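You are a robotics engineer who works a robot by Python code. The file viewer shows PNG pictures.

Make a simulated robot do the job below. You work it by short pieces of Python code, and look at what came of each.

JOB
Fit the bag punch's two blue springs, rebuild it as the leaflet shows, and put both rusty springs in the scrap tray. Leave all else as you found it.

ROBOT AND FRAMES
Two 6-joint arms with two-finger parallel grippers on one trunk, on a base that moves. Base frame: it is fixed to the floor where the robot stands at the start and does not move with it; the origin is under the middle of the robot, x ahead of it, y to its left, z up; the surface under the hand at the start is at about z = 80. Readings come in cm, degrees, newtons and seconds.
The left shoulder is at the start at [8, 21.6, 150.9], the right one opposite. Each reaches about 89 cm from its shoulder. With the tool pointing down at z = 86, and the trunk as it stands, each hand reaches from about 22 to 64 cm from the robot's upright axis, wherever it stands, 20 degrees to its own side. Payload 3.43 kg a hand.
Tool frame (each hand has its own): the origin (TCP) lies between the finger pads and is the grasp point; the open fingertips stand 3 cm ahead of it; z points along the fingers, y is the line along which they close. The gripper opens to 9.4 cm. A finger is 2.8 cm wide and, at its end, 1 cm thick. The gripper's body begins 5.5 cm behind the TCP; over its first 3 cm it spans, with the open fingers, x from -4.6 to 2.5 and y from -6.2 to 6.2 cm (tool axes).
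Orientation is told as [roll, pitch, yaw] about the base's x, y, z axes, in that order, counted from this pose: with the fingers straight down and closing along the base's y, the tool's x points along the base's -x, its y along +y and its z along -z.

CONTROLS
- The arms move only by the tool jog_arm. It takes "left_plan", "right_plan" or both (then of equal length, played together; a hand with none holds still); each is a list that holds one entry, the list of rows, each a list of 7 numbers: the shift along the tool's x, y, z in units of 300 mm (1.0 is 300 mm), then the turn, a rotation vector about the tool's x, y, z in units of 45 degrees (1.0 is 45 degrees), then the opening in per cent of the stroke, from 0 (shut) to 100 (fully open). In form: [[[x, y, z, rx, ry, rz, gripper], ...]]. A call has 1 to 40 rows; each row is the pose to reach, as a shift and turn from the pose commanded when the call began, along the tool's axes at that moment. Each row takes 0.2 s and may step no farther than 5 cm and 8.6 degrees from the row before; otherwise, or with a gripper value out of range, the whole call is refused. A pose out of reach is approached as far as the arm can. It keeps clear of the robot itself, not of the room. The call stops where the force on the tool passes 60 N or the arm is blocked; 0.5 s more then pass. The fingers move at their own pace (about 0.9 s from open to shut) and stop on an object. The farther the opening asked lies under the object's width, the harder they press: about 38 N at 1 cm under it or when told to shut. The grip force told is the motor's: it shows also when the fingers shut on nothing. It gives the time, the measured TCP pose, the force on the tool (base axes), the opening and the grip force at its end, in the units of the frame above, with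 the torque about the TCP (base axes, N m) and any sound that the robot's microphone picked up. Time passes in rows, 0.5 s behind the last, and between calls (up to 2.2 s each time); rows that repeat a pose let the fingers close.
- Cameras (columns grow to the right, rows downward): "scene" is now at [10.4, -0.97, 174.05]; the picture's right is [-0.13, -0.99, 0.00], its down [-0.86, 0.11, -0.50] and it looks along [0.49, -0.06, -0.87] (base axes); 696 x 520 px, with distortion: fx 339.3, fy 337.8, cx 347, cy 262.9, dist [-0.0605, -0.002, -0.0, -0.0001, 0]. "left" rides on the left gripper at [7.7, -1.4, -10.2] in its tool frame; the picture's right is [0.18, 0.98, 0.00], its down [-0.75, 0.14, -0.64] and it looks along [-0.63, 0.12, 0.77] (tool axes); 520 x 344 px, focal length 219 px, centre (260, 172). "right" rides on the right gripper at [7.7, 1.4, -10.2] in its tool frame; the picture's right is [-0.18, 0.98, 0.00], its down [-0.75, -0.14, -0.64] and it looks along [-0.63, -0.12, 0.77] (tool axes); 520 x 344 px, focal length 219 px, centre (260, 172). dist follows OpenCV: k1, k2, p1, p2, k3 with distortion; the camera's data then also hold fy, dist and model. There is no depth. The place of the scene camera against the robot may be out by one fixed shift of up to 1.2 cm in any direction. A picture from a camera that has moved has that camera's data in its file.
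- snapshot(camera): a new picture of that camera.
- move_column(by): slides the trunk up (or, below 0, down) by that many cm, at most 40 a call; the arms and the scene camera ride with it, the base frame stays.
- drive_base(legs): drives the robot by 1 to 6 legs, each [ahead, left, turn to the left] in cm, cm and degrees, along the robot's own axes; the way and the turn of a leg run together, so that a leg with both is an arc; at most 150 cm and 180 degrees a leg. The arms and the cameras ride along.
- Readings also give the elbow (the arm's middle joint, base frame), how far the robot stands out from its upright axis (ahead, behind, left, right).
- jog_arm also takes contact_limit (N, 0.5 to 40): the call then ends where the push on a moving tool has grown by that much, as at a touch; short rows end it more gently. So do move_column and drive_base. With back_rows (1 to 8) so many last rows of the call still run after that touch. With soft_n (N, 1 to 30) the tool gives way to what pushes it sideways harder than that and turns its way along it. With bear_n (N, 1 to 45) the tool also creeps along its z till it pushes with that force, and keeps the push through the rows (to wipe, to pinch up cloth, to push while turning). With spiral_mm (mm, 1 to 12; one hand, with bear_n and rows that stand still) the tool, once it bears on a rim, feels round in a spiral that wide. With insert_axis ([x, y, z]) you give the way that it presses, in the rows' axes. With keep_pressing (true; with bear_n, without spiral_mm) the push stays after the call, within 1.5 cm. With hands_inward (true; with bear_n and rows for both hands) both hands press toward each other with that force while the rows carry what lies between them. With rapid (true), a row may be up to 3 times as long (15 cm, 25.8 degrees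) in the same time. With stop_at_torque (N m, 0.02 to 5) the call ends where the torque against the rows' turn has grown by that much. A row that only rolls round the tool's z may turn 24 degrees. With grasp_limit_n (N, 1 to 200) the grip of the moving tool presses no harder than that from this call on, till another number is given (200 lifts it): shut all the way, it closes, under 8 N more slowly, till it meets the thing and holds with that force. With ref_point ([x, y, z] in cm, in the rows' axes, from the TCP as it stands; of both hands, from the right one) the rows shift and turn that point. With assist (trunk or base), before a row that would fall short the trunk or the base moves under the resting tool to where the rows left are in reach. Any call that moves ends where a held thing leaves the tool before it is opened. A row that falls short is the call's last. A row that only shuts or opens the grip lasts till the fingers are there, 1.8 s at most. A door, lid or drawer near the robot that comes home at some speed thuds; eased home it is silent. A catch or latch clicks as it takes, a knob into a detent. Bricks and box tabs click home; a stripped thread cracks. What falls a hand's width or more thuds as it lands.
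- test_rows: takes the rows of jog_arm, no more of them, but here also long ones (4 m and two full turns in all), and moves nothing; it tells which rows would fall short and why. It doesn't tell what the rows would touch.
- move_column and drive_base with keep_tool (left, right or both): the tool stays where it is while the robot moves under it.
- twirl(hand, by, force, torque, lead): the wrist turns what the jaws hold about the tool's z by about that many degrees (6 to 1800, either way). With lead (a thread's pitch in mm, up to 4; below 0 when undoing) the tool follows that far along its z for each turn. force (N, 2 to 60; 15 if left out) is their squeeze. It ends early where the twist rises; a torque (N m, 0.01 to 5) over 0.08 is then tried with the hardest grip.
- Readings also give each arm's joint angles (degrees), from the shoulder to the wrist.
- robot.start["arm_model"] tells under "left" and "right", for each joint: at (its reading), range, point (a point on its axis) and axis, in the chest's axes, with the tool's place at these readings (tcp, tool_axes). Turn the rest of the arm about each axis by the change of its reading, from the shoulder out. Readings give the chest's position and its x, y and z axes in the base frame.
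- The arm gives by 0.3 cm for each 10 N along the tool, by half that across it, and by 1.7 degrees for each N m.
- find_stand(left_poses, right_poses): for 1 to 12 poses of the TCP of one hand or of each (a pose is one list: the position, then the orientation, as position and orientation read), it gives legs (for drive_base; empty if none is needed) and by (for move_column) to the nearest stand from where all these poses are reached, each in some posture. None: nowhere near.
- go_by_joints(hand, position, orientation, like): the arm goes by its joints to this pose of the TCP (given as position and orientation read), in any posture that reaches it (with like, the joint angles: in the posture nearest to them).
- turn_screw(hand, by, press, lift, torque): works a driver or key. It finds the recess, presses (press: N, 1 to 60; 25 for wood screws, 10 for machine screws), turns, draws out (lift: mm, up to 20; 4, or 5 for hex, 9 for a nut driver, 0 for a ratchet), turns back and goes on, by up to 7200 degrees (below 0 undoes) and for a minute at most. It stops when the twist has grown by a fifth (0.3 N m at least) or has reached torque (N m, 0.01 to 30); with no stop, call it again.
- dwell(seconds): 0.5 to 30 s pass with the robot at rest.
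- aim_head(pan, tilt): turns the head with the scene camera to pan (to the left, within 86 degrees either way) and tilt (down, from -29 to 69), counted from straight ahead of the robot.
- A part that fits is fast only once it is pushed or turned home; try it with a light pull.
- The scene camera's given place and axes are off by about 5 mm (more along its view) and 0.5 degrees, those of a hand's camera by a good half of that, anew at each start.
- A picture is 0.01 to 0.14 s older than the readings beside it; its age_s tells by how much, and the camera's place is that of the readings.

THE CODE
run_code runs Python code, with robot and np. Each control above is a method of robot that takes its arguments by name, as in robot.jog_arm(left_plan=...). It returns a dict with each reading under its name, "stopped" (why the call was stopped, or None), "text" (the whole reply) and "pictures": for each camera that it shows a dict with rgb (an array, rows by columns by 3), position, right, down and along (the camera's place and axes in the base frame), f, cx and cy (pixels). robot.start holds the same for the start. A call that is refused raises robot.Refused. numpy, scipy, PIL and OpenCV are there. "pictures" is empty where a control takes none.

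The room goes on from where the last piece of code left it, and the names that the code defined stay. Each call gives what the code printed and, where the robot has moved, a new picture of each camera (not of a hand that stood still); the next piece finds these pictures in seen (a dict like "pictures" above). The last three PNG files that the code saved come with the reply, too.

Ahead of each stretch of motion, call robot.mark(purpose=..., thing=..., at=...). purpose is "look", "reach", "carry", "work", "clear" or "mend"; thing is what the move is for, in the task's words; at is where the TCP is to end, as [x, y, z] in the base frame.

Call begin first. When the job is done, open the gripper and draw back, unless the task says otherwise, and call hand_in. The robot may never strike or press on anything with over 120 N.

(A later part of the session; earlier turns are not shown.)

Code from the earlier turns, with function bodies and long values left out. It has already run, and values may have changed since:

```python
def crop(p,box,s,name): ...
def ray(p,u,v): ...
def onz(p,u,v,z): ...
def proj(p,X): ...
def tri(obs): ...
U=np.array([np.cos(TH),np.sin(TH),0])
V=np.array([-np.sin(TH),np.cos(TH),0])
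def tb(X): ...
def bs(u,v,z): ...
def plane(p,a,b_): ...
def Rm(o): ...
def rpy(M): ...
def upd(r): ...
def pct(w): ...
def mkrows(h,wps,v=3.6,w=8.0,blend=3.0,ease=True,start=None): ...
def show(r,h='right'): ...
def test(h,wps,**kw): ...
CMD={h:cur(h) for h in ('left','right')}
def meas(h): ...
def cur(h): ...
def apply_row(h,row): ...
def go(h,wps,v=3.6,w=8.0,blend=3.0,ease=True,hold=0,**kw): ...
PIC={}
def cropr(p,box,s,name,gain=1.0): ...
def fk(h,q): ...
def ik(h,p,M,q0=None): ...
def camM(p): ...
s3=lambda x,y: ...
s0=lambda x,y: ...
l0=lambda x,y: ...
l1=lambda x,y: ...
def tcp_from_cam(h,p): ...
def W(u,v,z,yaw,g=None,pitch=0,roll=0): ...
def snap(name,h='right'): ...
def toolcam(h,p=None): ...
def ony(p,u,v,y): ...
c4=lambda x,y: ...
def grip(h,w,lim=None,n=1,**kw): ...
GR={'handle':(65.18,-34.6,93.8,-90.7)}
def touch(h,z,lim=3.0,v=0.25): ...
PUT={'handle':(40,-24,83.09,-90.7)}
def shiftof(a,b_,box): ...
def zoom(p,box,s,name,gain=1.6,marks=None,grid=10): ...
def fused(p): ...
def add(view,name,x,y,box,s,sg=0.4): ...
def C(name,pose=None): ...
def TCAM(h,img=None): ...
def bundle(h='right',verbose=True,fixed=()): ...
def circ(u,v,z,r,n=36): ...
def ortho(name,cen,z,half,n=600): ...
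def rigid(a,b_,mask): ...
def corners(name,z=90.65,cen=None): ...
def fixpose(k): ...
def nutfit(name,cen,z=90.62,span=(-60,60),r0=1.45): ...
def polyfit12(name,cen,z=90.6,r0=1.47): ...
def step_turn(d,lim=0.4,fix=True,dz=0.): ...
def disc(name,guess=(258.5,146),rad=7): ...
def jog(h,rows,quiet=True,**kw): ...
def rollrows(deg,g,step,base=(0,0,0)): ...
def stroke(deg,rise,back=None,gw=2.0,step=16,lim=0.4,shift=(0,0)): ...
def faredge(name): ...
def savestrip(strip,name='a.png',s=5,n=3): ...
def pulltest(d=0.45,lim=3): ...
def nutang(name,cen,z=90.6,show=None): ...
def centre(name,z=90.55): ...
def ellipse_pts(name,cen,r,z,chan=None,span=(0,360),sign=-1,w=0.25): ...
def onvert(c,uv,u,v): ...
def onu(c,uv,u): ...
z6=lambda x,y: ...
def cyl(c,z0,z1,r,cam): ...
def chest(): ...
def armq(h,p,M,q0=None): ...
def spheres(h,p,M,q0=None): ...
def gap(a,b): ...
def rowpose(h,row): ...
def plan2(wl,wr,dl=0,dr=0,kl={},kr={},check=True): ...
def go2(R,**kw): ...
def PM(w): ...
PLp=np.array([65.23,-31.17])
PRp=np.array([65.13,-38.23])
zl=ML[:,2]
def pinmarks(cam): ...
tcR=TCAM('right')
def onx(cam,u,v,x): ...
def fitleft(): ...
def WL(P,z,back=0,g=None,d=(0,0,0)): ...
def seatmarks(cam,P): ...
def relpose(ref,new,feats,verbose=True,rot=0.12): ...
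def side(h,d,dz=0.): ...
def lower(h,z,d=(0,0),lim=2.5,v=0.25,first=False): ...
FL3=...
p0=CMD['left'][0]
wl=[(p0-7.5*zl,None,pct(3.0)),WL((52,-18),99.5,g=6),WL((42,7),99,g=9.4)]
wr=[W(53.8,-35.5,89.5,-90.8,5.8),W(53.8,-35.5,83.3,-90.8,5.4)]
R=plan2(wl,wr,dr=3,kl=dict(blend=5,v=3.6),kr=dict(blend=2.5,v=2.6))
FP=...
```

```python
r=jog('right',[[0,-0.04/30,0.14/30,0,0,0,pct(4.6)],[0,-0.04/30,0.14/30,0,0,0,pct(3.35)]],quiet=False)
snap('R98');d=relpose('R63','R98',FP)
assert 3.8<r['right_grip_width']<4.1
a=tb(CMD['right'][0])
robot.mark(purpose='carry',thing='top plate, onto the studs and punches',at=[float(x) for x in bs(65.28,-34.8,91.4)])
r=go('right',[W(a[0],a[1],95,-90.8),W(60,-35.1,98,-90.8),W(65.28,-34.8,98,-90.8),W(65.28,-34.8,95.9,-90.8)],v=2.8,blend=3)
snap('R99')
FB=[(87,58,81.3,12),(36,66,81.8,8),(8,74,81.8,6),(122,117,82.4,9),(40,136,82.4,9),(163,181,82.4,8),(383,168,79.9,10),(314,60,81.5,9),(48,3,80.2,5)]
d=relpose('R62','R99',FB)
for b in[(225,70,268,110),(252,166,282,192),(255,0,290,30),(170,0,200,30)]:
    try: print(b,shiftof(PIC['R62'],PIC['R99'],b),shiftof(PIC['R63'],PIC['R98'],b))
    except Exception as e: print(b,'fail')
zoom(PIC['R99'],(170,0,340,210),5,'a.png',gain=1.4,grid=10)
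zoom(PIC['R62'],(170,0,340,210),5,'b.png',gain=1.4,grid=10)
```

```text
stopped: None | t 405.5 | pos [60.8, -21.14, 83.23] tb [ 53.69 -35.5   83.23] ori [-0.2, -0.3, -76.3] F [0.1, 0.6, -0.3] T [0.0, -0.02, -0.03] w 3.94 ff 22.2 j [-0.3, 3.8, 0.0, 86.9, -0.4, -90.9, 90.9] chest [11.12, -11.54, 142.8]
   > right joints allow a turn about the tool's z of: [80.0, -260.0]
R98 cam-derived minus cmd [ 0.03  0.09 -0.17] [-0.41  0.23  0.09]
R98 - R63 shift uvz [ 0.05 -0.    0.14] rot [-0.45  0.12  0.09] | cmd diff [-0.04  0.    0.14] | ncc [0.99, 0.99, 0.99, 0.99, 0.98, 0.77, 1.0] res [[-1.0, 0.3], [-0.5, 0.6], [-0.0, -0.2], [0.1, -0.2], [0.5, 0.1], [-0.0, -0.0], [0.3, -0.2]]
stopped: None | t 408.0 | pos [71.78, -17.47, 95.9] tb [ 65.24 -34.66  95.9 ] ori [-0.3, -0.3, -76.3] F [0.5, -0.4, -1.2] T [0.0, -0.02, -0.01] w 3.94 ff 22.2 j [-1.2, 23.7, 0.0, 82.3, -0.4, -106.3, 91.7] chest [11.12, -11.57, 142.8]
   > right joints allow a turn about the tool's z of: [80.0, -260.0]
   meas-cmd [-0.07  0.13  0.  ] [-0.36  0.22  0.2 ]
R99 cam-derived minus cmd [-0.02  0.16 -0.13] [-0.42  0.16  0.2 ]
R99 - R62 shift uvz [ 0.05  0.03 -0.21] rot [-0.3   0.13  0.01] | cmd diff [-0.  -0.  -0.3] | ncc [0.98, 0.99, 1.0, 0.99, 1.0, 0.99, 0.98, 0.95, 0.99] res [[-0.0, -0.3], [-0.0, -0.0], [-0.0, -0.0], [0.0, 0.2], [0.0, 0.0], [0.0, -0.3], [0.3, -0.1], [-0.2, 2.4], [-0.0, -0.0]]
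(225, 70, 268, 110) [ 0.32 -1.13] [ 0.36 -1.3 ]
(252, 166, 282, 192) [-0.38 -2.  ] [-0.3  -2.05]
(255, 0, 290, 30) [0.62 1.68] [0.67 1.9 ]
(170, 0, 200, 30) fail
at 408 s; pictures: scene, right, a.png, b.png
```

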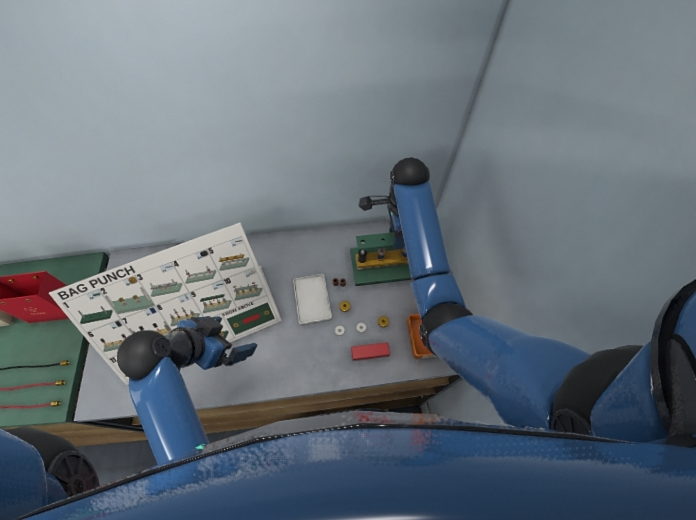

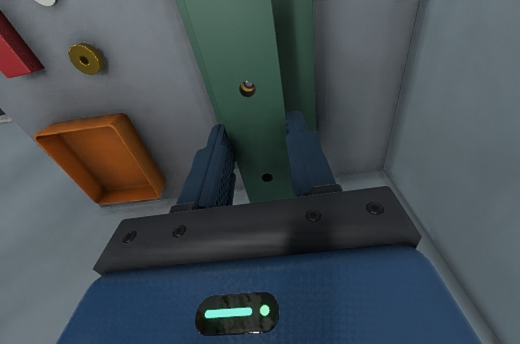

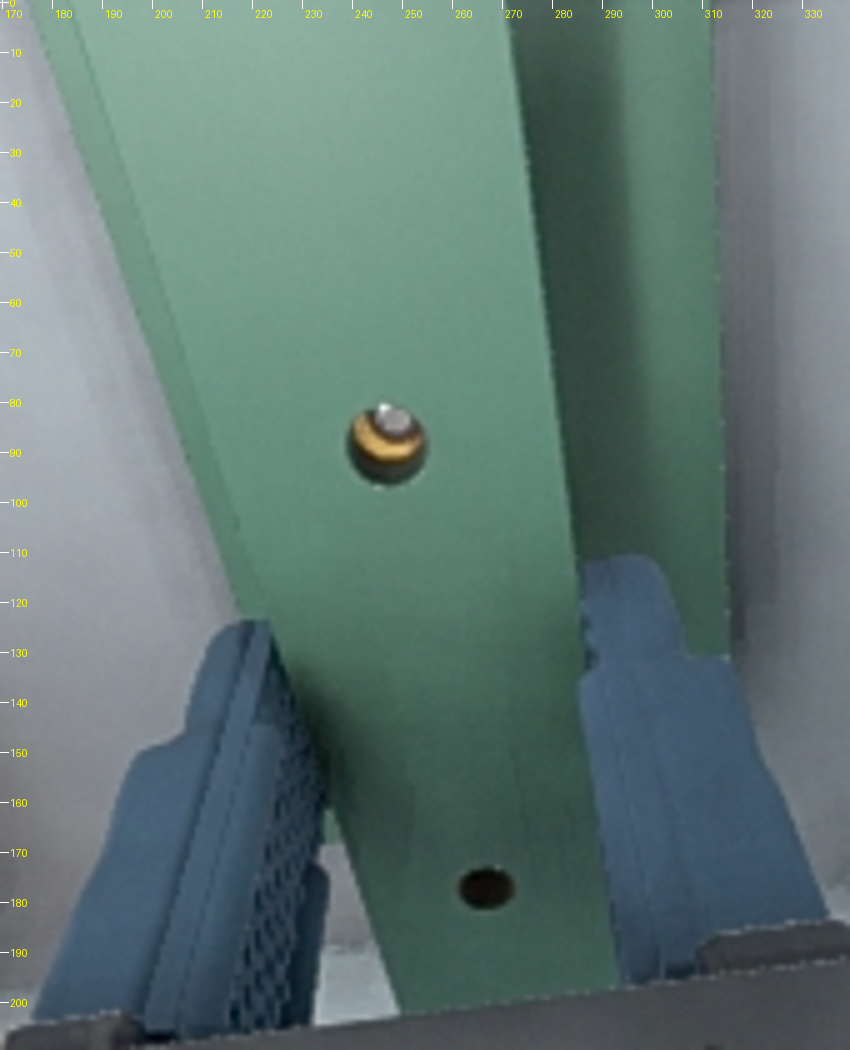

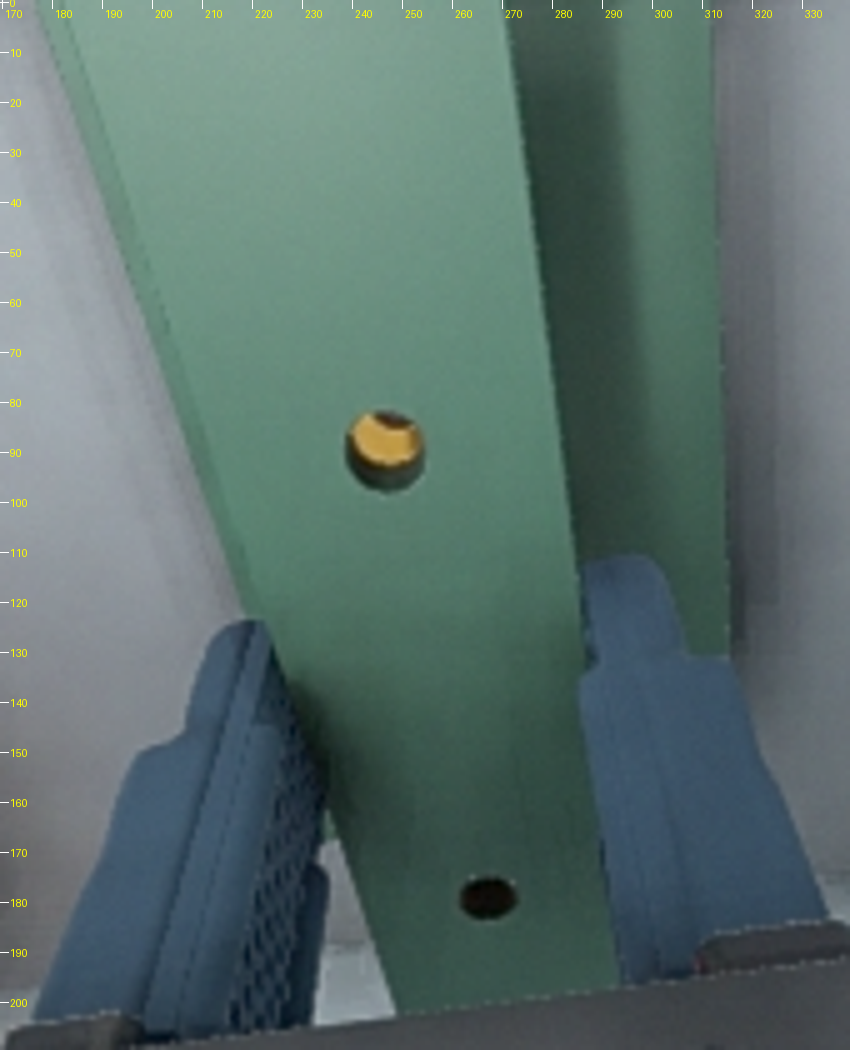

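```python
for zt in(2.35,2.45): print('holes',onz(tcR,247.0,88.6,zt),onz(tcR,266.6,177.0,zt))
for zt in(3.9,4.05,4.2): print('pin',onz(tcR,248.2,83.5,zt))
t,M=PIC['R99']['rel'];print('world pins in tool',M.T@(bs(*PLp,91.85)-t),M.T@(bs(*PRp,91.85)-t))
d=relpose('R62','R61',FB)
zoom(PIC['R61'],(170,0,340,210),5,'a.png',gain=1.4,grid=10)
zoom(PIC['R99'],(232,72,262,102),24,'b.png',gain=1.4,grid=5)
```

```text
holes [3.55 0.01 2.35] [-3.33 -0.03  2.35]
holes [3.52 0.   2.45] [-3.42 -0.04  2.45]
pin [ 3.34 -0.03  3.9 ]
pin [ 3.29 -0.05  4.05]
pin [ 3.24 -0.07  4.2 ]
world pins in tool [ 3.62 -0.12  4.07] [-3.44 -0.14  4.1 ]
R61 - R62 shift uvz [ 0.07  0.05 -4.79] rot [-0.69  0.14 -0.32] | cmd diff [ 0.    0.   -4.95] | ncc [0.97, 0.7, 0.69, 0.98, 0.83, 0.97, 0.33, 0.57, 0.99] res [[0.3, -0.4], [-0.2, 0.0], [0.2, -0.1], [-1.4, 1.3], [0.3, -0.2], [-0.2, 0.2], [-0.0, -0.2], [0.2, -0.2], [0.1, -0.1]]
at 408 s; pictures: a.png, b.png
```

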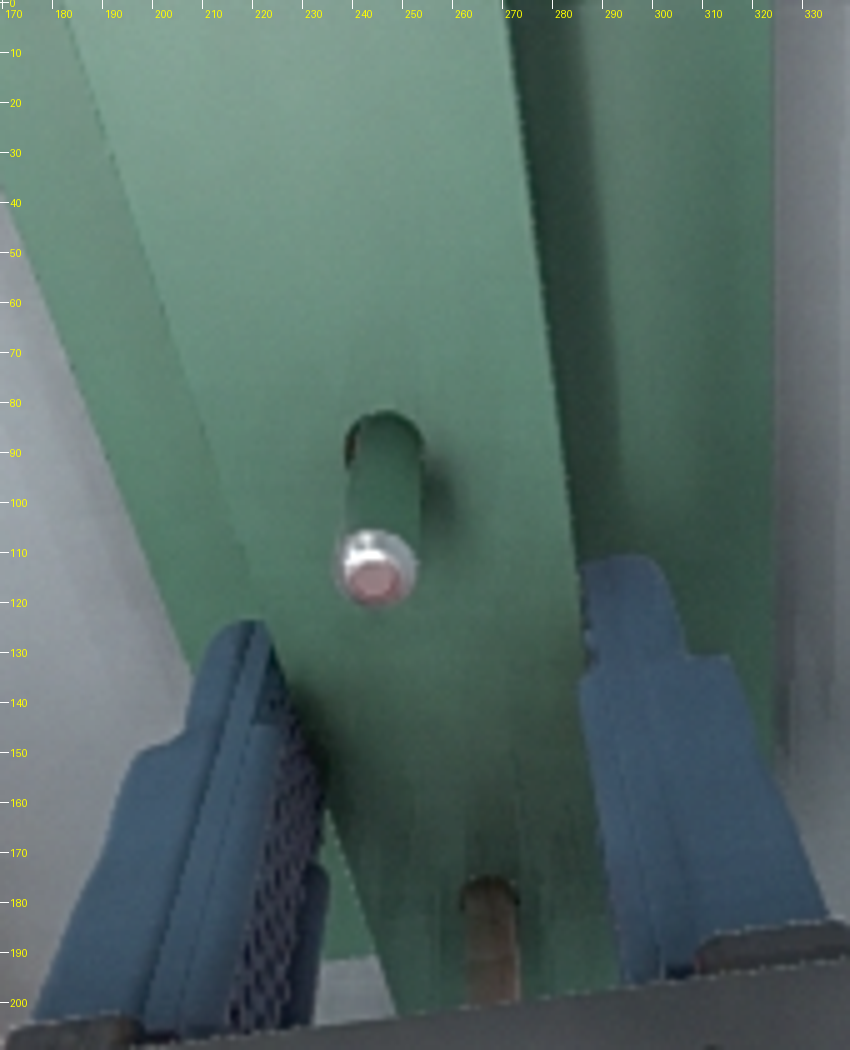

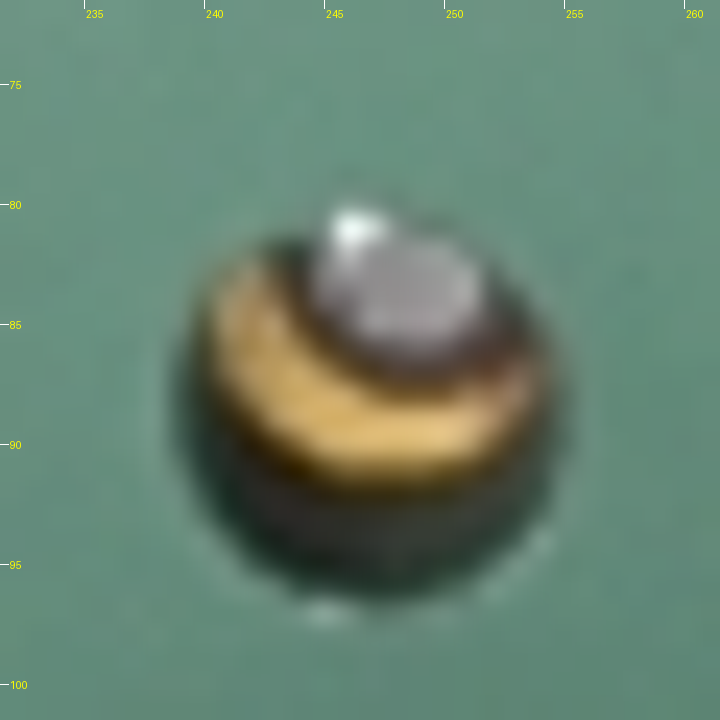

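```python
r=lower('right',91.05,(-0.02,-0.07),lim=6,v=0.35)
snap('R100')
FS=[(244,114,91.85,9),(323,150,81.5,6),(240,190,81.5,6)]
zoom(PIC['R100'],(170,0,340,210),5,'a.png',gain=1.4,grid=10)
zoom(PIC['R61'],(0,0,520,260),3,'b.png',gain=1.4,grid=20)
```

```text
stopped: stopped in row 14 (right hand): the force on the tool change | t 411.7 tb [ 65.28 -34.83  91.28] F [-0.8, -1.1, 0.4] T [0.01, 0.02, -0.01] w 3.94 cmd [ 65.26 -34.87  91.39] []
R100 cam-derived minus cmd [-0.01  0.03  0.01] [-0.43  0.12  0.11]
at 412 s; pictures: scene, right, a.png, b.png
```

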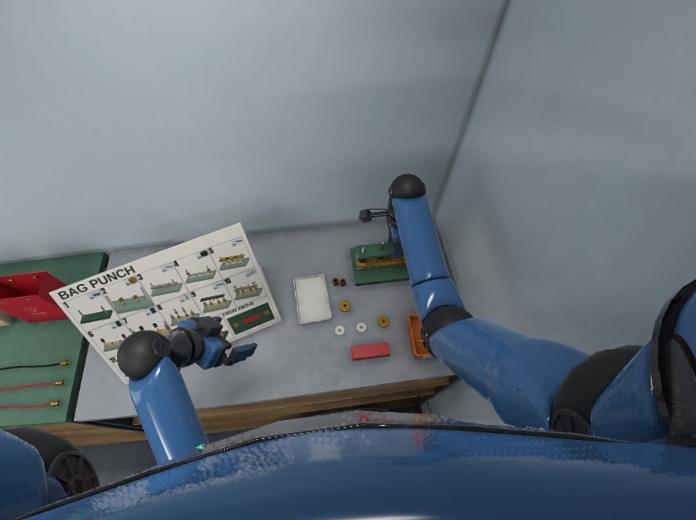

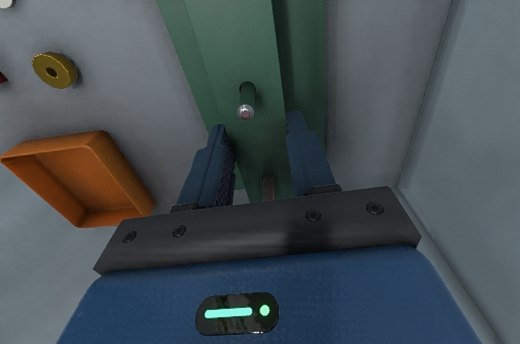

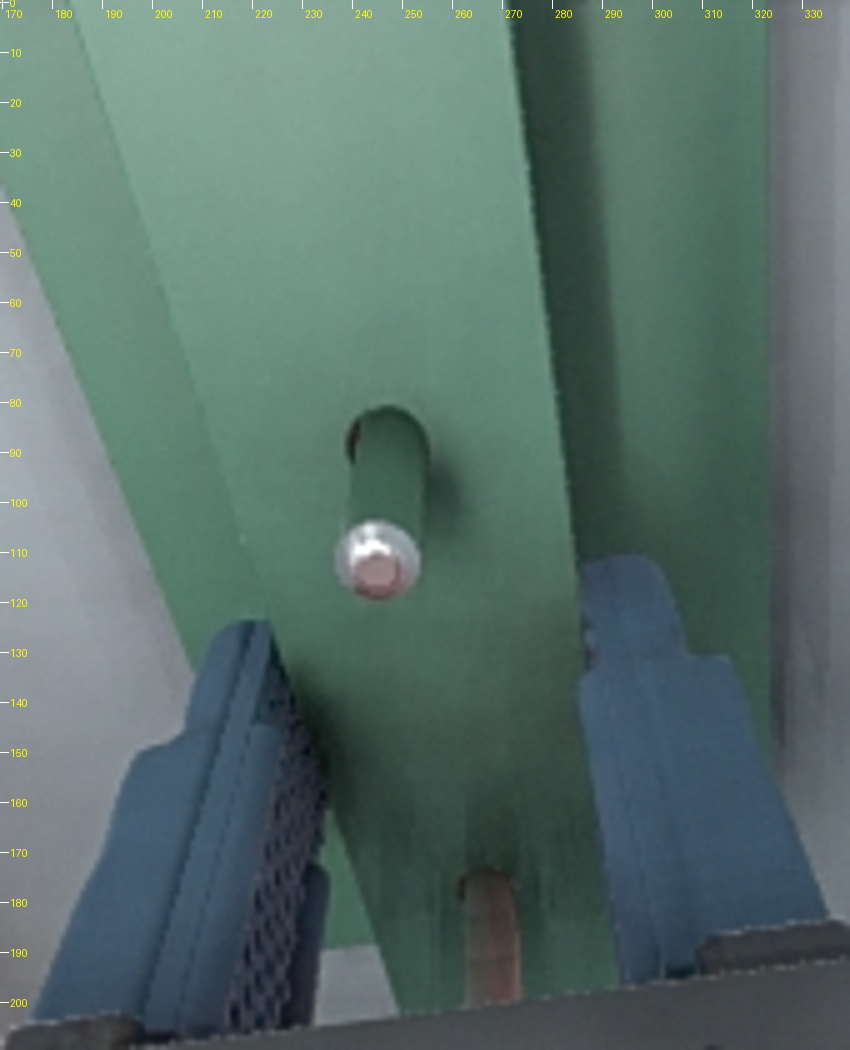

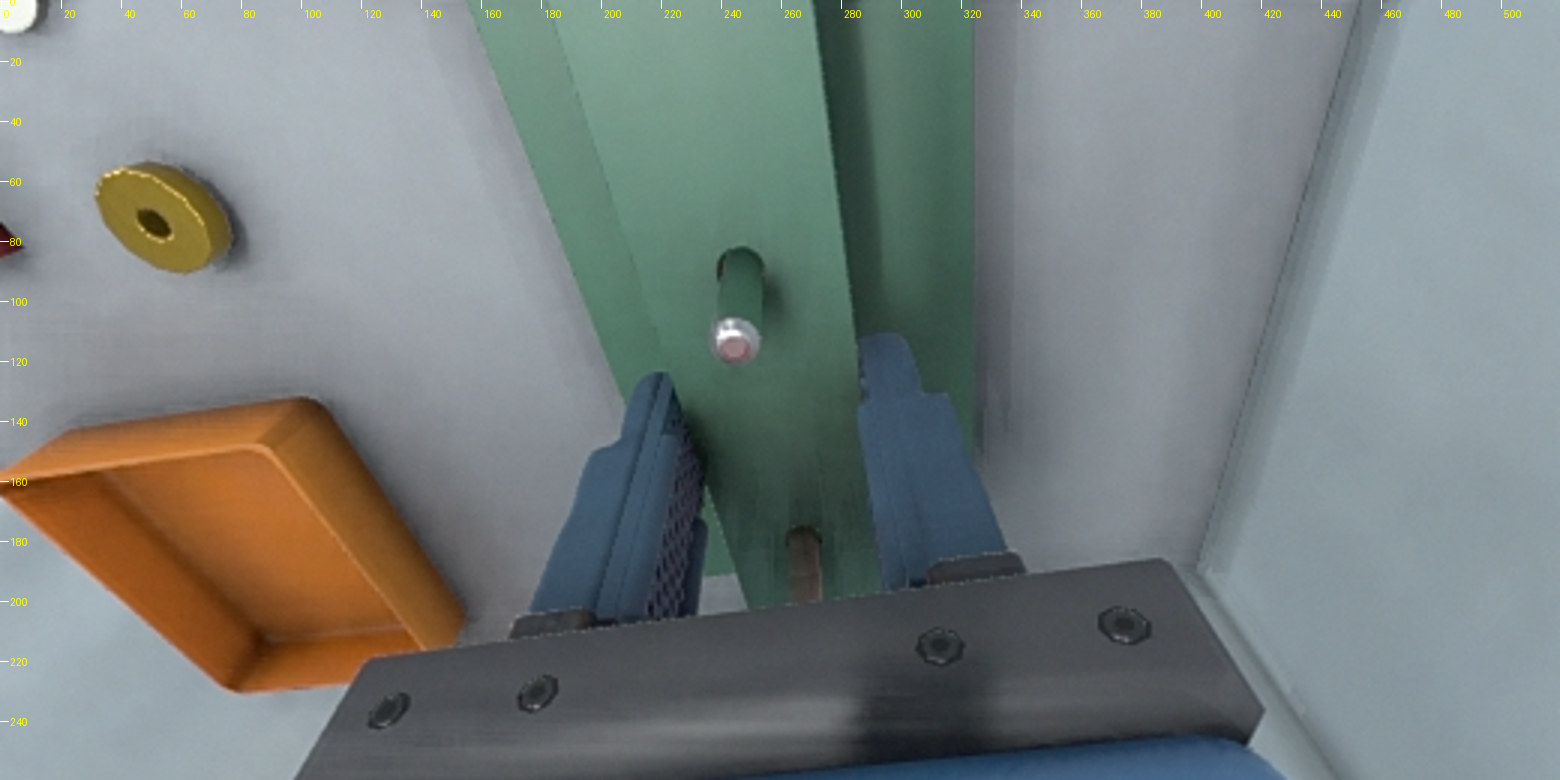

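```python
F61=[(51,74,81.3,14),(103,137,82.4,9),(78,226,82.4,9),(152,207,82.4,7),(244,114,91.85,9),(399,188,79.9,9),(5,4,80.2,4)]
d=relpose('R61','R100',F61)
robot.mark(purpose='clear',thing='top plate',at=[float(x) for x in bs(65.26,-34.87,96.5)])
jog('right',[[0,0,0,0,0,0,pct(5.0)]])
snap('R101')
robot.mark(purpose='reach',thing='right washer',at=[float(x) for x in bs(47,-23,83.15)])
wr=[W(65.26,-34.87,96.8,-90.8,5.0),W(57,-30,95.5,-50,4.5),W(47,-23,88.5,0,3.9),W(47,-23,83.35,0,3.6)]
_=plan2(None,wr,kr=dict(v=3.0,blend=2.5))
r=go('right',wr,v=3.0,blend=2.5)
snap('R102')
zoom(PIC['R102'],(0,0,520,260),3,'a.png',gain=1.3,grid=20)
zoom(PIC['R59'],(0,0,520,260),3,'b.png',gain=1.3,grid=20)
zoom(PIC['R57'],(0,0,520,260),3,'c.png',gain=1.3,grid=20)
```

```text
R100 - R61 shift uvz [-0.   -0.01  0.19] rot [-0.45  0.05  0.13] | cmd diff [-0.02 -0.07  0.14] | ncc [0.99, 0.99, 1.0, 0.98, 0.99, 0.99, 0.96] res [[-0.0, 0.1], [0.5, 0.3], [-0.0, 0.6], [0.2, -0.2], [-0.2, -0.0], [0.0, 0.0], [0.0, -0.4]]
R101 cam-derived minus cmd [ 0.01  0.04 -0.02] [-0.44  0.15  0.11]
rows {'left': 1, 'right': 17} gap [32.6, 32.6, 32.3, 31.9, 30.2, 28.2, 26.4, 24.9, 23.6, 22.6, 21.9, 21.6, 21.5, 20.4, 19.9, 20.0, 20.1] wall 11.5 ikerr 0.0 q [ 18. -23.   0. 136.  26. -96. -53.] [-22.  -3.   0.  95.   0. -92.  22.]
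stopped: None | t 416.9 | pos [51.22, -10.61, 83.29] tb [ 47.01 -22.93  83.29] ori [-0.3, -0.1, 14.2] F [-0.2, 0.6, -0.3] T [0.04, 0.01, 0.04] w 3.67 ff 0.1 j [-22.3, -3.2, 0.0, 94.8, -0.2, -91.6, 22.3] chest [11.12, -11.54, 142.8]
   > right joints allow a turn about the tool's z of: [150.0, -190.0]
   meas-cmd [-0.    0.07 -0.06] [-0.27 -0.17 -0.1 ]
R102 cam-derived minus cmd [-0.18  0.1  -0.22] [-0.16 -0.04 -0.13]
at 417 s; pictures: scene, right, a.png, b.png, c.png
```

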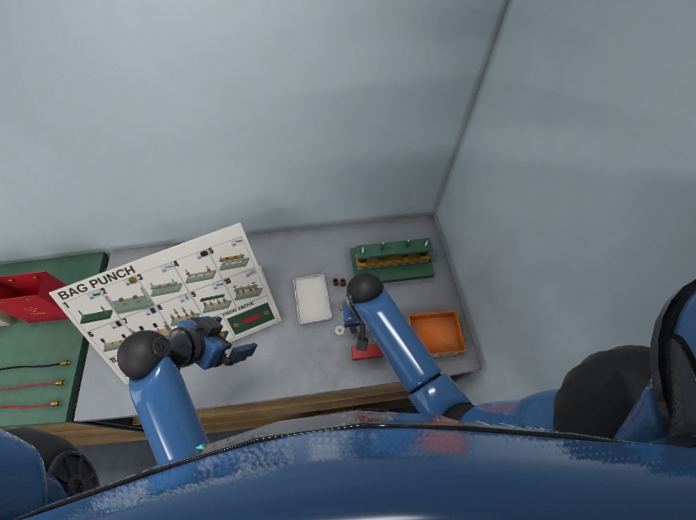

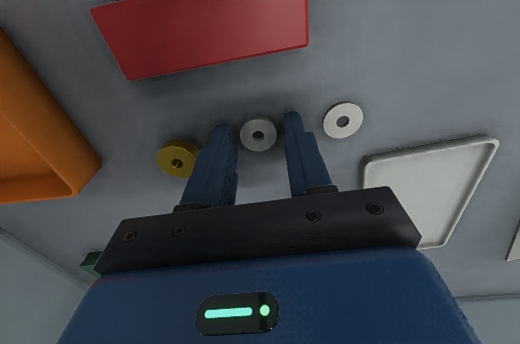

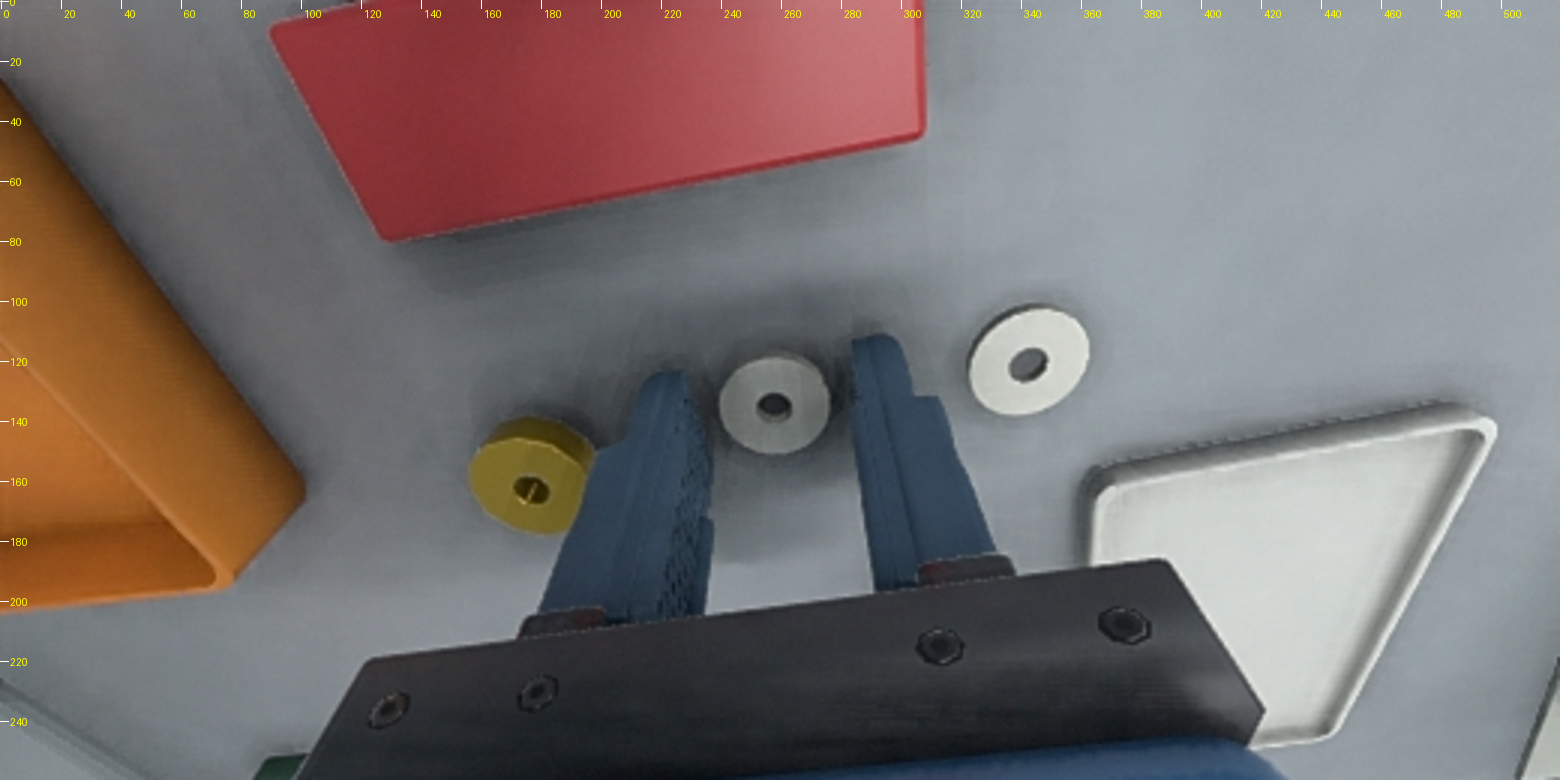

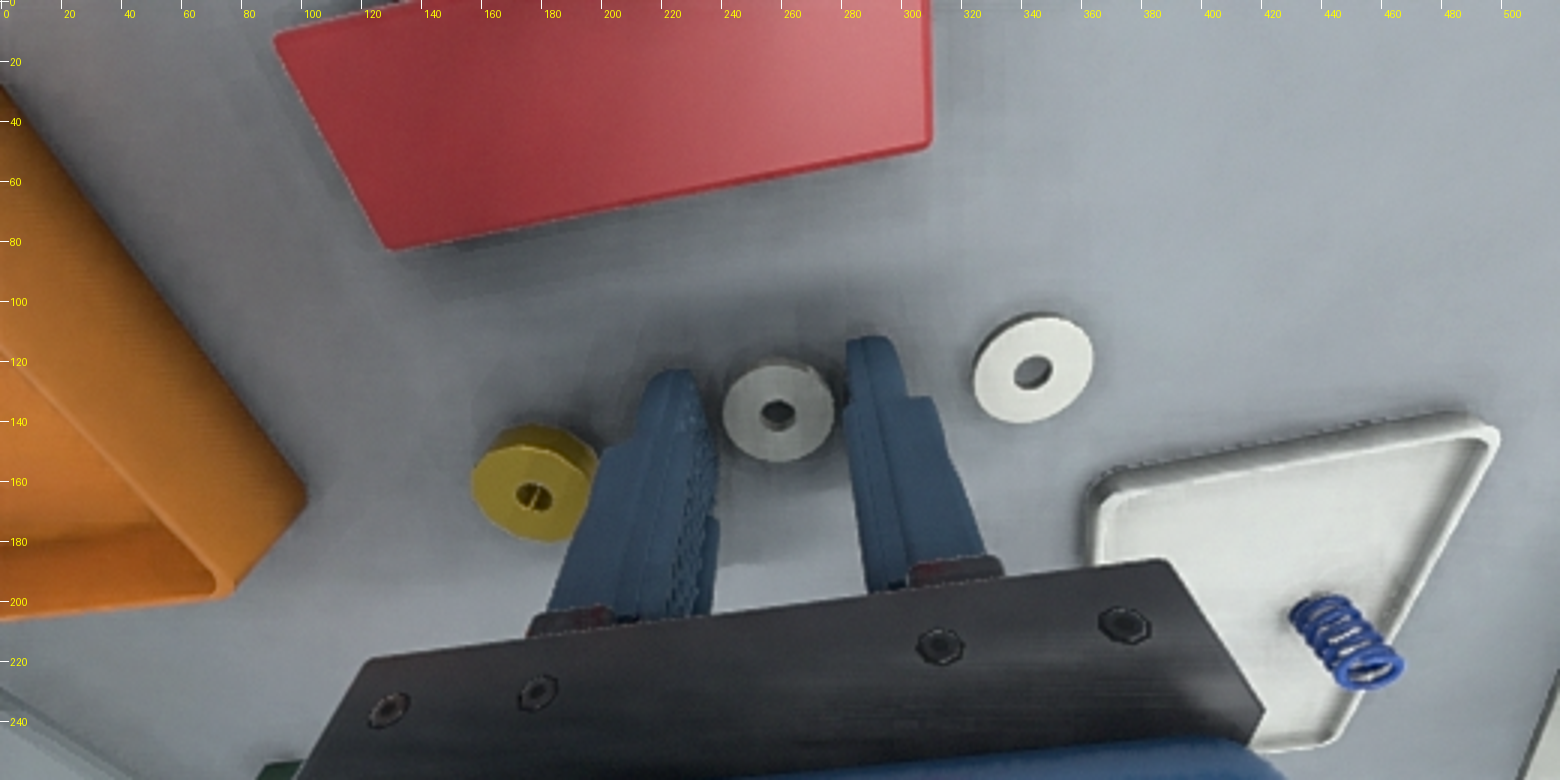

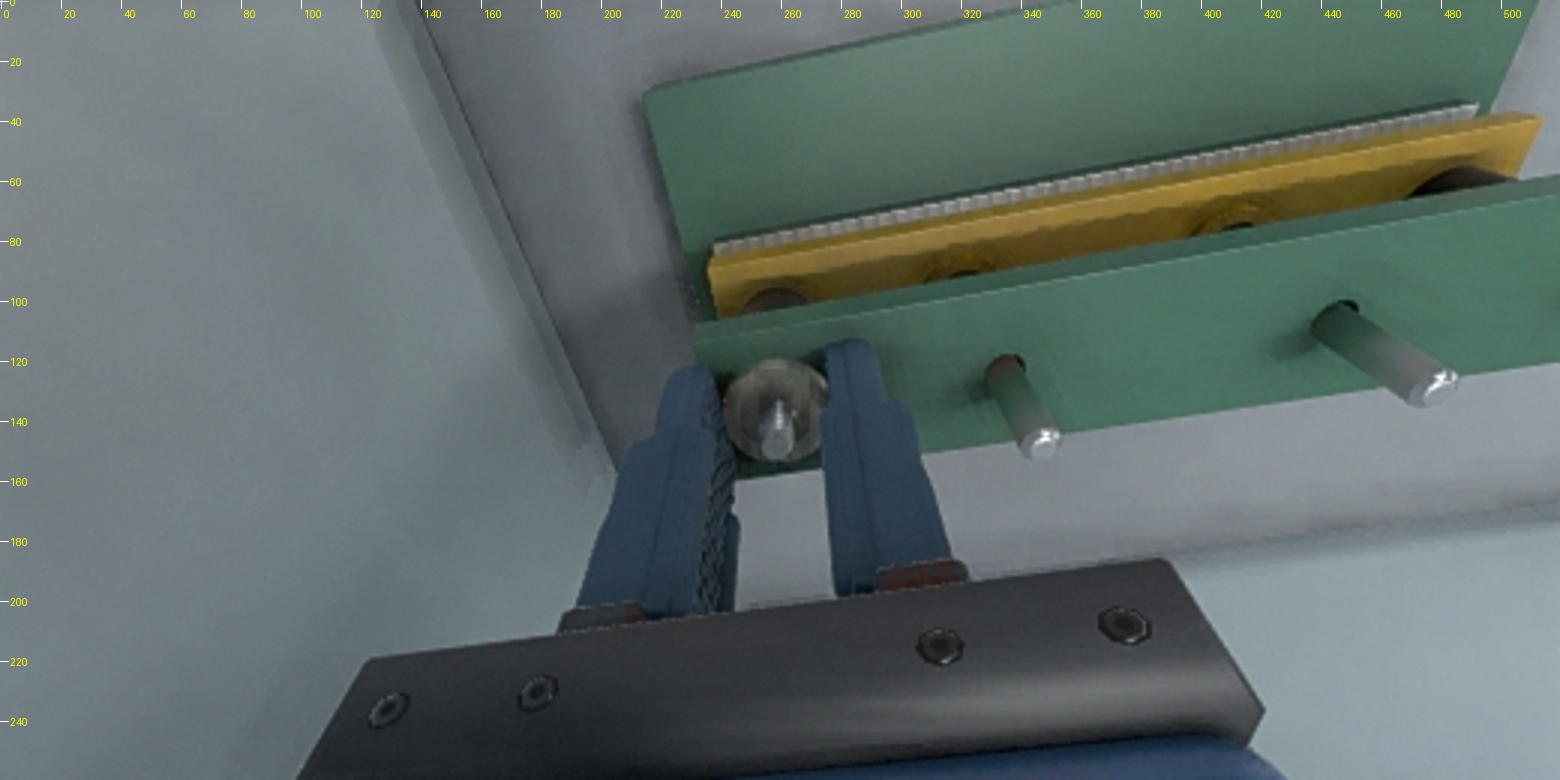

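```python
F59=[(259,137,80.25,9),(344,123,80.25,12),(177,165,81.3,9),(130,82,81.9,8),(309,48,81.9,8),(496,145,80.6,8),(75,196,82.4,9),(368,163,80.6,8)]
d=relpose('R59','R102',F59)
M=CMD['right'][1];dd=M.T@(-d[0]*U-d[1]*V+[0,0,-d[2]]);print(dd)
assert np.abs(dd).max()<0.4
r=jog('right',[[*(dd/30),0,0,0,pct(3.4)],[*(dd/30),0,0,0,pct(3.4)]],quiet=False,contact_limit=4)
snap('R103');d=relpose('R59','R103',F59)
```

```text
R102 - R59 shift uvz [0.12 0.08 0.14] rot [-0.18 -0.07 -0.11] | cmd diff [-0.   -0.    0.23] | ncc [0.98, 1.0, 0.99, 0.98, 0.99, 0.99, 0.99, 0.99] res [[-0.0, 0.0], [0.0, -0.0], [-0.0, 0.0], [-0.0, 0.0], [-0.0, -0.0], [-0.1, 0.3], [0.0, 0.0], [0.3, -0.2]]
[ 0.12 -0.08  0.14]
stopped: None | t 417.4 | pos [51.18, -10.76, 83.1] tb [ 46.94 -23.07  83.1 ] ori [-0.3, -0.1, 14.2] F [-0.1, -0.2, -0.1] T [0.01, 0.0, 0.01] w 3.37 ff 0.1 j [-22.2, -3.3, 0.0, 94.8, -0.2, -91.4, 22.3] chest [11.12, -11.54, 142.8]
   > right joints allow a turn about the tool's z of: [150.0, -190.0]
R103 cam-derived minus cmd [-0.09  0.27 -0.16] [-0.05 -0.1  -0.07]
R103 - R59 shift uvz [ 0.03 -0.01  0.02] rot [-0.15 -0.11 -0.14] | cmd diff [-0.12 -0.08  0.09] | ncc [0.99, 1.0, 0.99, 0.99, 1.0, 0.99, 0.99, 0.99] res [[-0.2, 0.0], [0.1, -0.0], [0.0, -0.2], [0.0, 0.0], [0.1, -0.1], [-0.0, -0.0], [0.0, 0.1], [-0.1, 0.3]]
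at 417 s; pictures: scene, right
```

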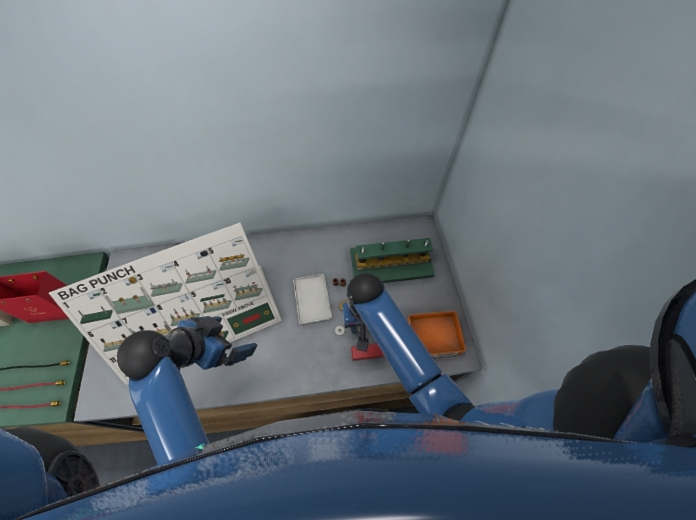

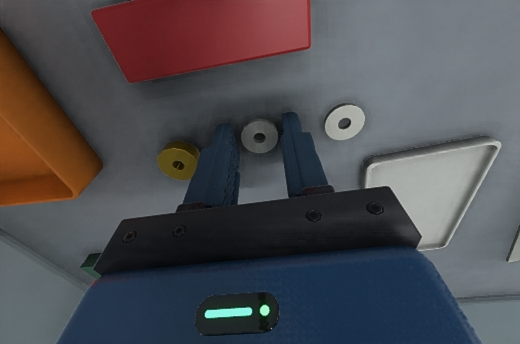

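```python
r=grip('right',2.15);snap('R104')
assert 2.4<r['right_grip_width']<2.7
a=tb(CMD['right'][0])
robot.mark(purpose='carry',thing='right washer, onto the right stud',at=[float(x) for x in bs(65.05,-43.55,92.25)])
r=go('right',[W(a[0],a[1],88.5,0),W(58,-38,96.5,0),W(65.05,-43.55,96.8,0),W(65.05,-43.55,94.35,0)],v=3.2,blend=3)
snap('R105')
F57=[(346,147,91.85,9),(478,128,91.85,11),(215,31,81.5,8),(237,86,84.0,8),(511,40,84.3,7),(490,36,82.3,7),(334,121,88.95,8),(444,104,88.95,8)]
d=relpose('R57','R105',F57);d=relpose('R57','R58',F57)
zoom(PIC['R105'],(215,95,305,175),12,'a.png',gain=1.4,grid=10)
zoom(PIC['R57'],(215,95,305,175),12,'b.png',gain=1.4,grid=10)
zoom(PIC['R58'],(215,95,305,175),12,'c.png',gain=1.4,grid=10)
```

```text
stopped: None | t 418.2 | pos [51.19, -10.76, 83.08] tb [ 46.95 -23.07  83.08] ori [-0.3, -0.1, 14.2] F [0.2, 0.4, 0.6] T [0.0, -0.01, 0.02] w 2.51 ff 13.1 j [-22.2, -3.3, 0.0, 94.7, -0.2, -91.3, 22.3] chest [11.12, -11.54, 142.8]
   > right joints allow a turn about the tool's z of: [150.0, -190.0]
R104 cam-derived minus cmd [-0.09  0.27 -0.18] [-0.05 -0.11 -0.06]
stopped: None | t 421.2 | pos [73.74, -26.2, 94.2] tb [ 64.98 -43.6   94.2 ] ori [-0.3, -0.1, 14.2] F [0.4, -0.3, 0.1] T [-0.02, 0.01, 0.02] w 2.51 ff 13.1 j [9.2, 23.6, 0.0, 79.5, -0.1, -103.0, -9.2] chest [11.1, -11.54, 142.8]
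   > right joints allow a turn about the tool's z of: [180.0, -160.0]
   meas-cmd [-0.05 -0.07 -0.15] [-0.27 -0.17 -0.1 ]
R105 cam-derived minus cmd [-0.15  0.   -0.24] [-0.22 -0.04 -0.13]
R105 - R57 shift uvz [-0.21 -0.05  2.07] rot [-0.24 -0.48 -0.12] | cmd diff [-0.14 -0.03  2.11] | ncc [0.96, 0.96, 0.99, 0.97, 0.95, 0.94, 0.95, 0.99] res [[-1.1, -0.3], [0.0, -0.0], [-0.1, 0.2], [-0.1, -0.0], [0.3, 0.2], [-0.2, 0.2], [0.2, -0.0], [0.3, -0.3]]
R58 - R57 shift uvz [0.01 0.01 2.12] rot [-0.02 -0.01 -0.03] | cmd diff [0.   0.   2.16] | ncc [0.95, 0.93, 0.99, 0.98, 0.98, 0.92, 0.99, 0.99] res [[-0.0, -0.1], [0.1, -0.0], [0.0, 0.1], [0.0, -0.4], [0.2, 0.0], [-0.1, 0.0], [-0.0, 0.2], [-0.3, -0.0]]
at 421 s; pictures: scene, right, a.png, b.png, c.png
```

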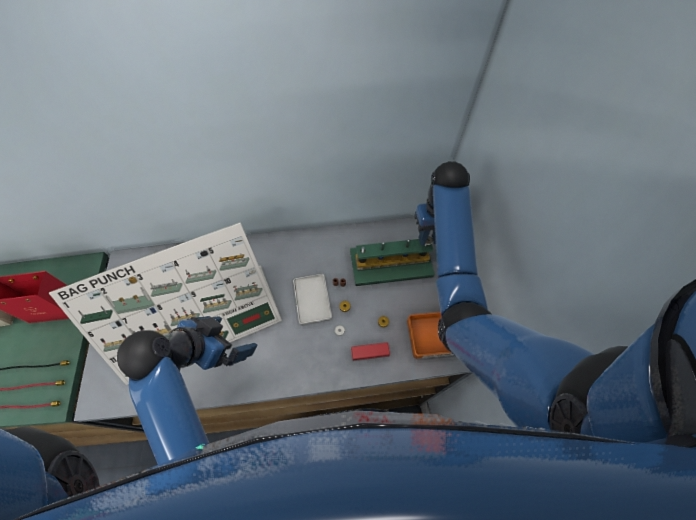

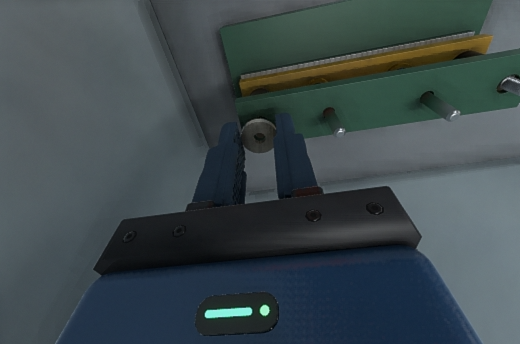

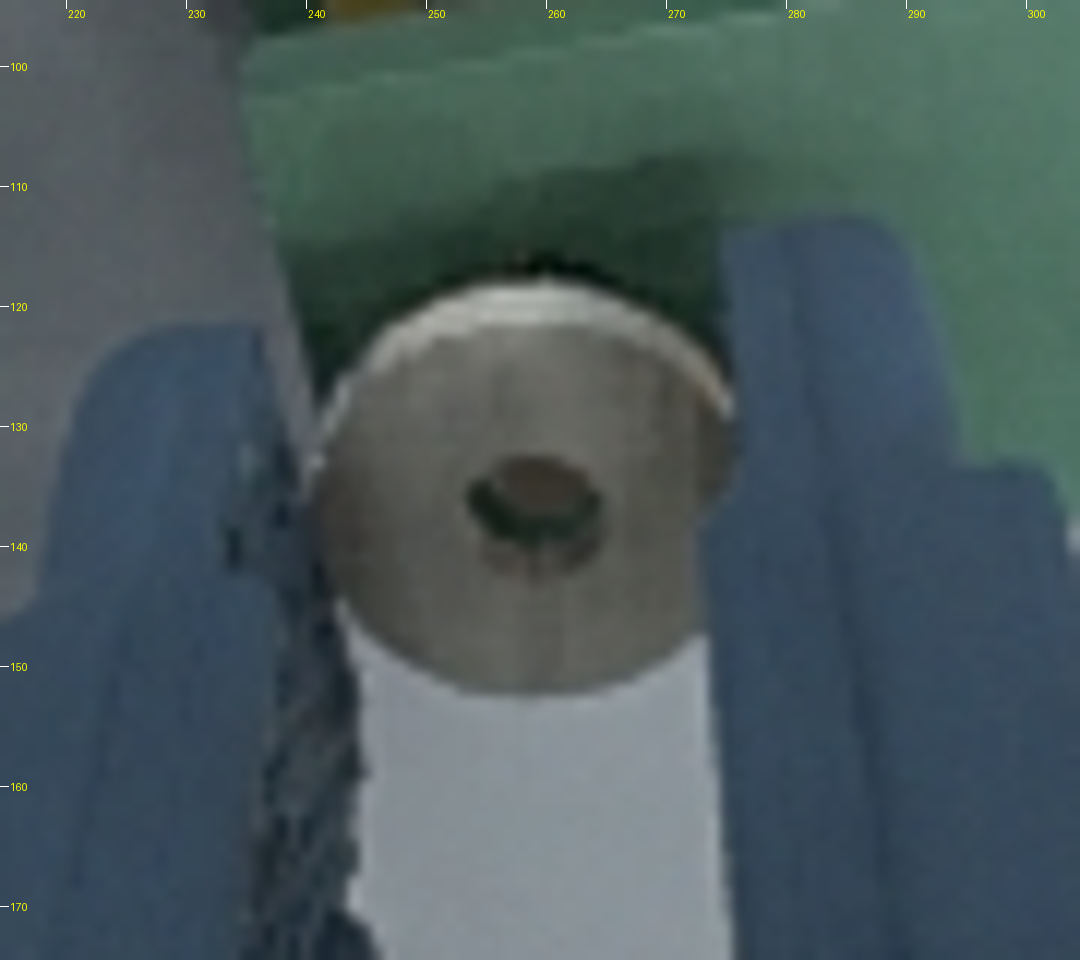

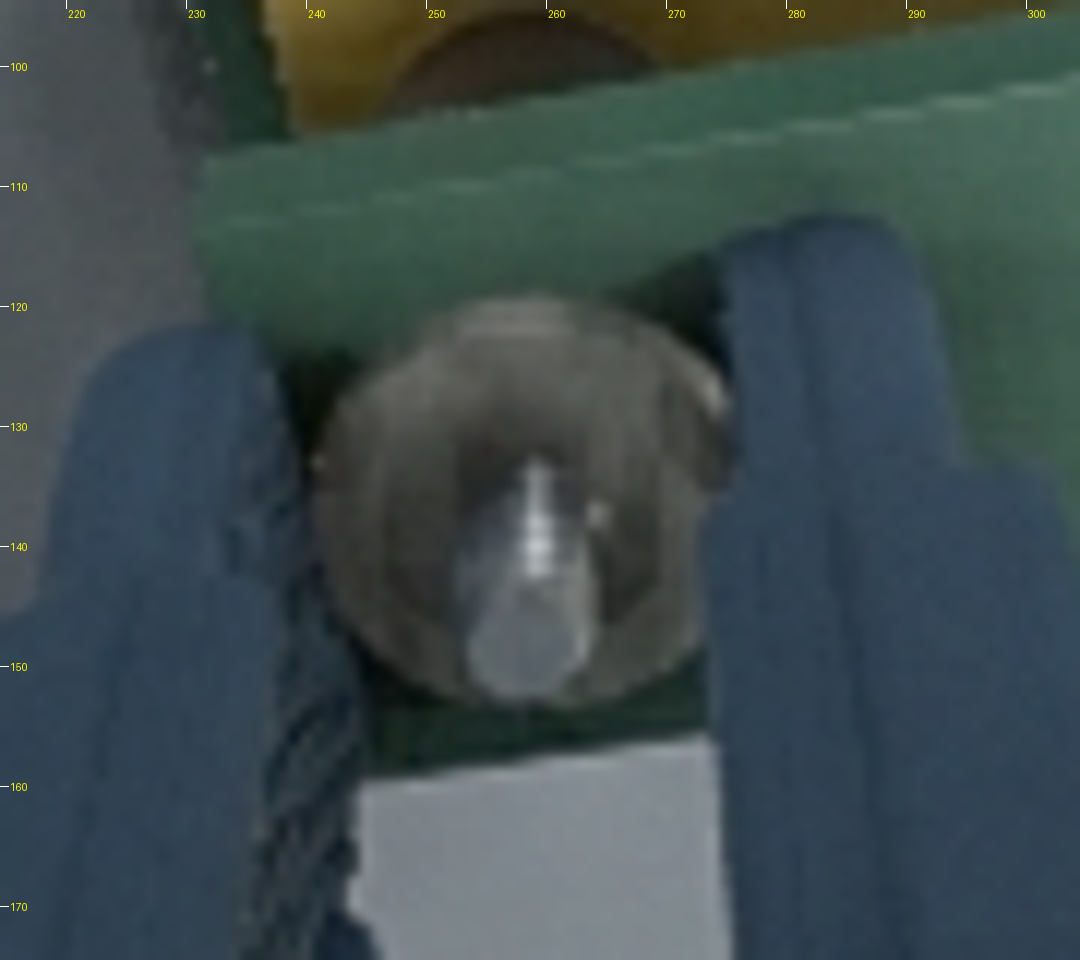

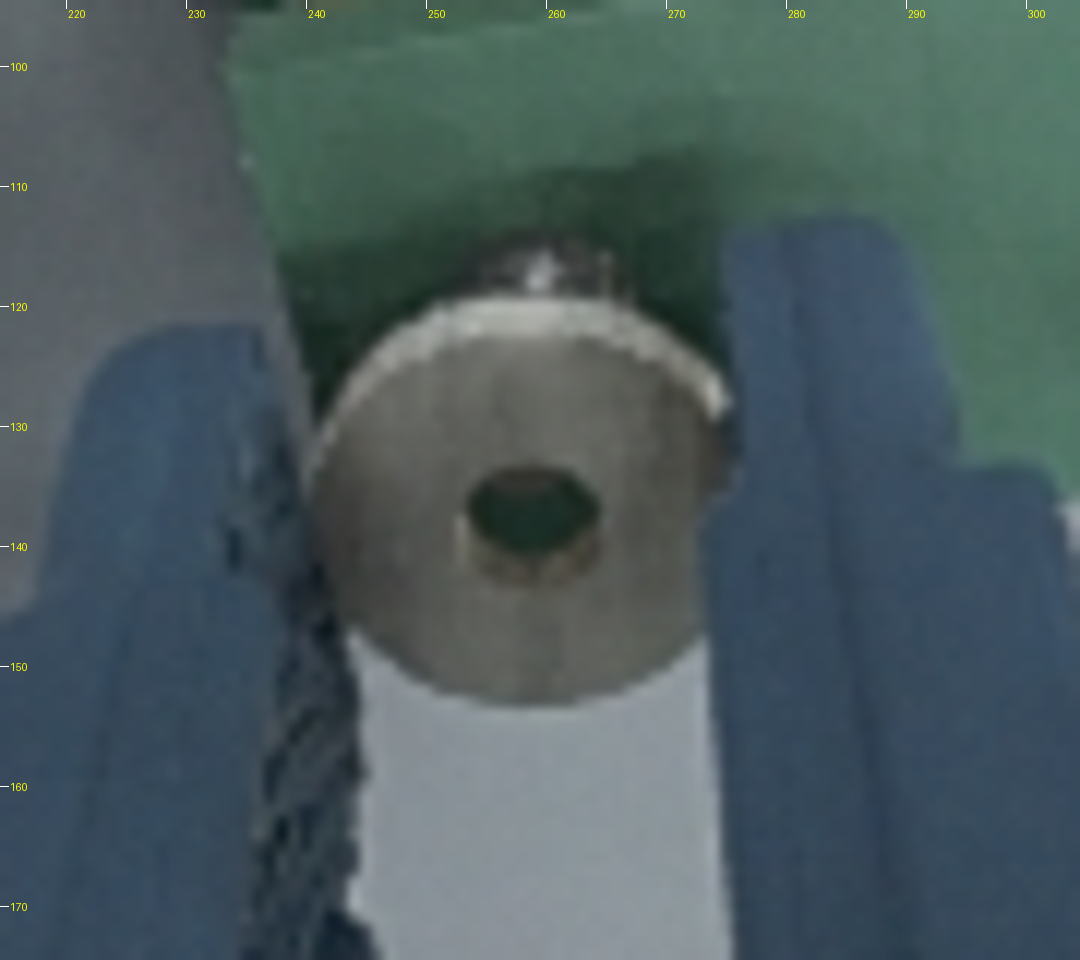

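```python
r=lower('right',91.95,(0.22,0.03),lim=3,v=0.25,first=True)
snap('R106');d=relpose('R57','R106',F57)
zoom(PIC['R106'],(215,95,305,175),12,'a.png',gain=1.4,grid=10)
```

```text
stopped: stopped in row 4 (right hand): the force on the tool changed | t 422.5 tb [ 65.26 -43.56  94.06] F [0.9, 0.4, 0.7] T [0.0, 0.01, 0.01] w 2.51 cmd [ 65.27 -43.52  94.01] []
R106 cam-derived minus cmd [-0.19  0.   -0.15] [-0.2  -0.09 -0.21]
R106 - R57 shift uvz [0.06 0.04 1.76] rot [-0.23 -0.48 -0.12] | cmd diff [0.08 0.   1.77] | ncc [0.97, 0.95, 0.98, 0.98, 0.98, 0.94, 0.96, 0.99] res [[-0.9, -0.1], [0.1, -0.1], [-0.0, 0.2], [-0.0, -0.0], [0.1, 0.1], [-0.1, 0.3], [0.0, -0.0], [0.3, -0.3]]
at 422 s; pictures: scene, right, a.png
```

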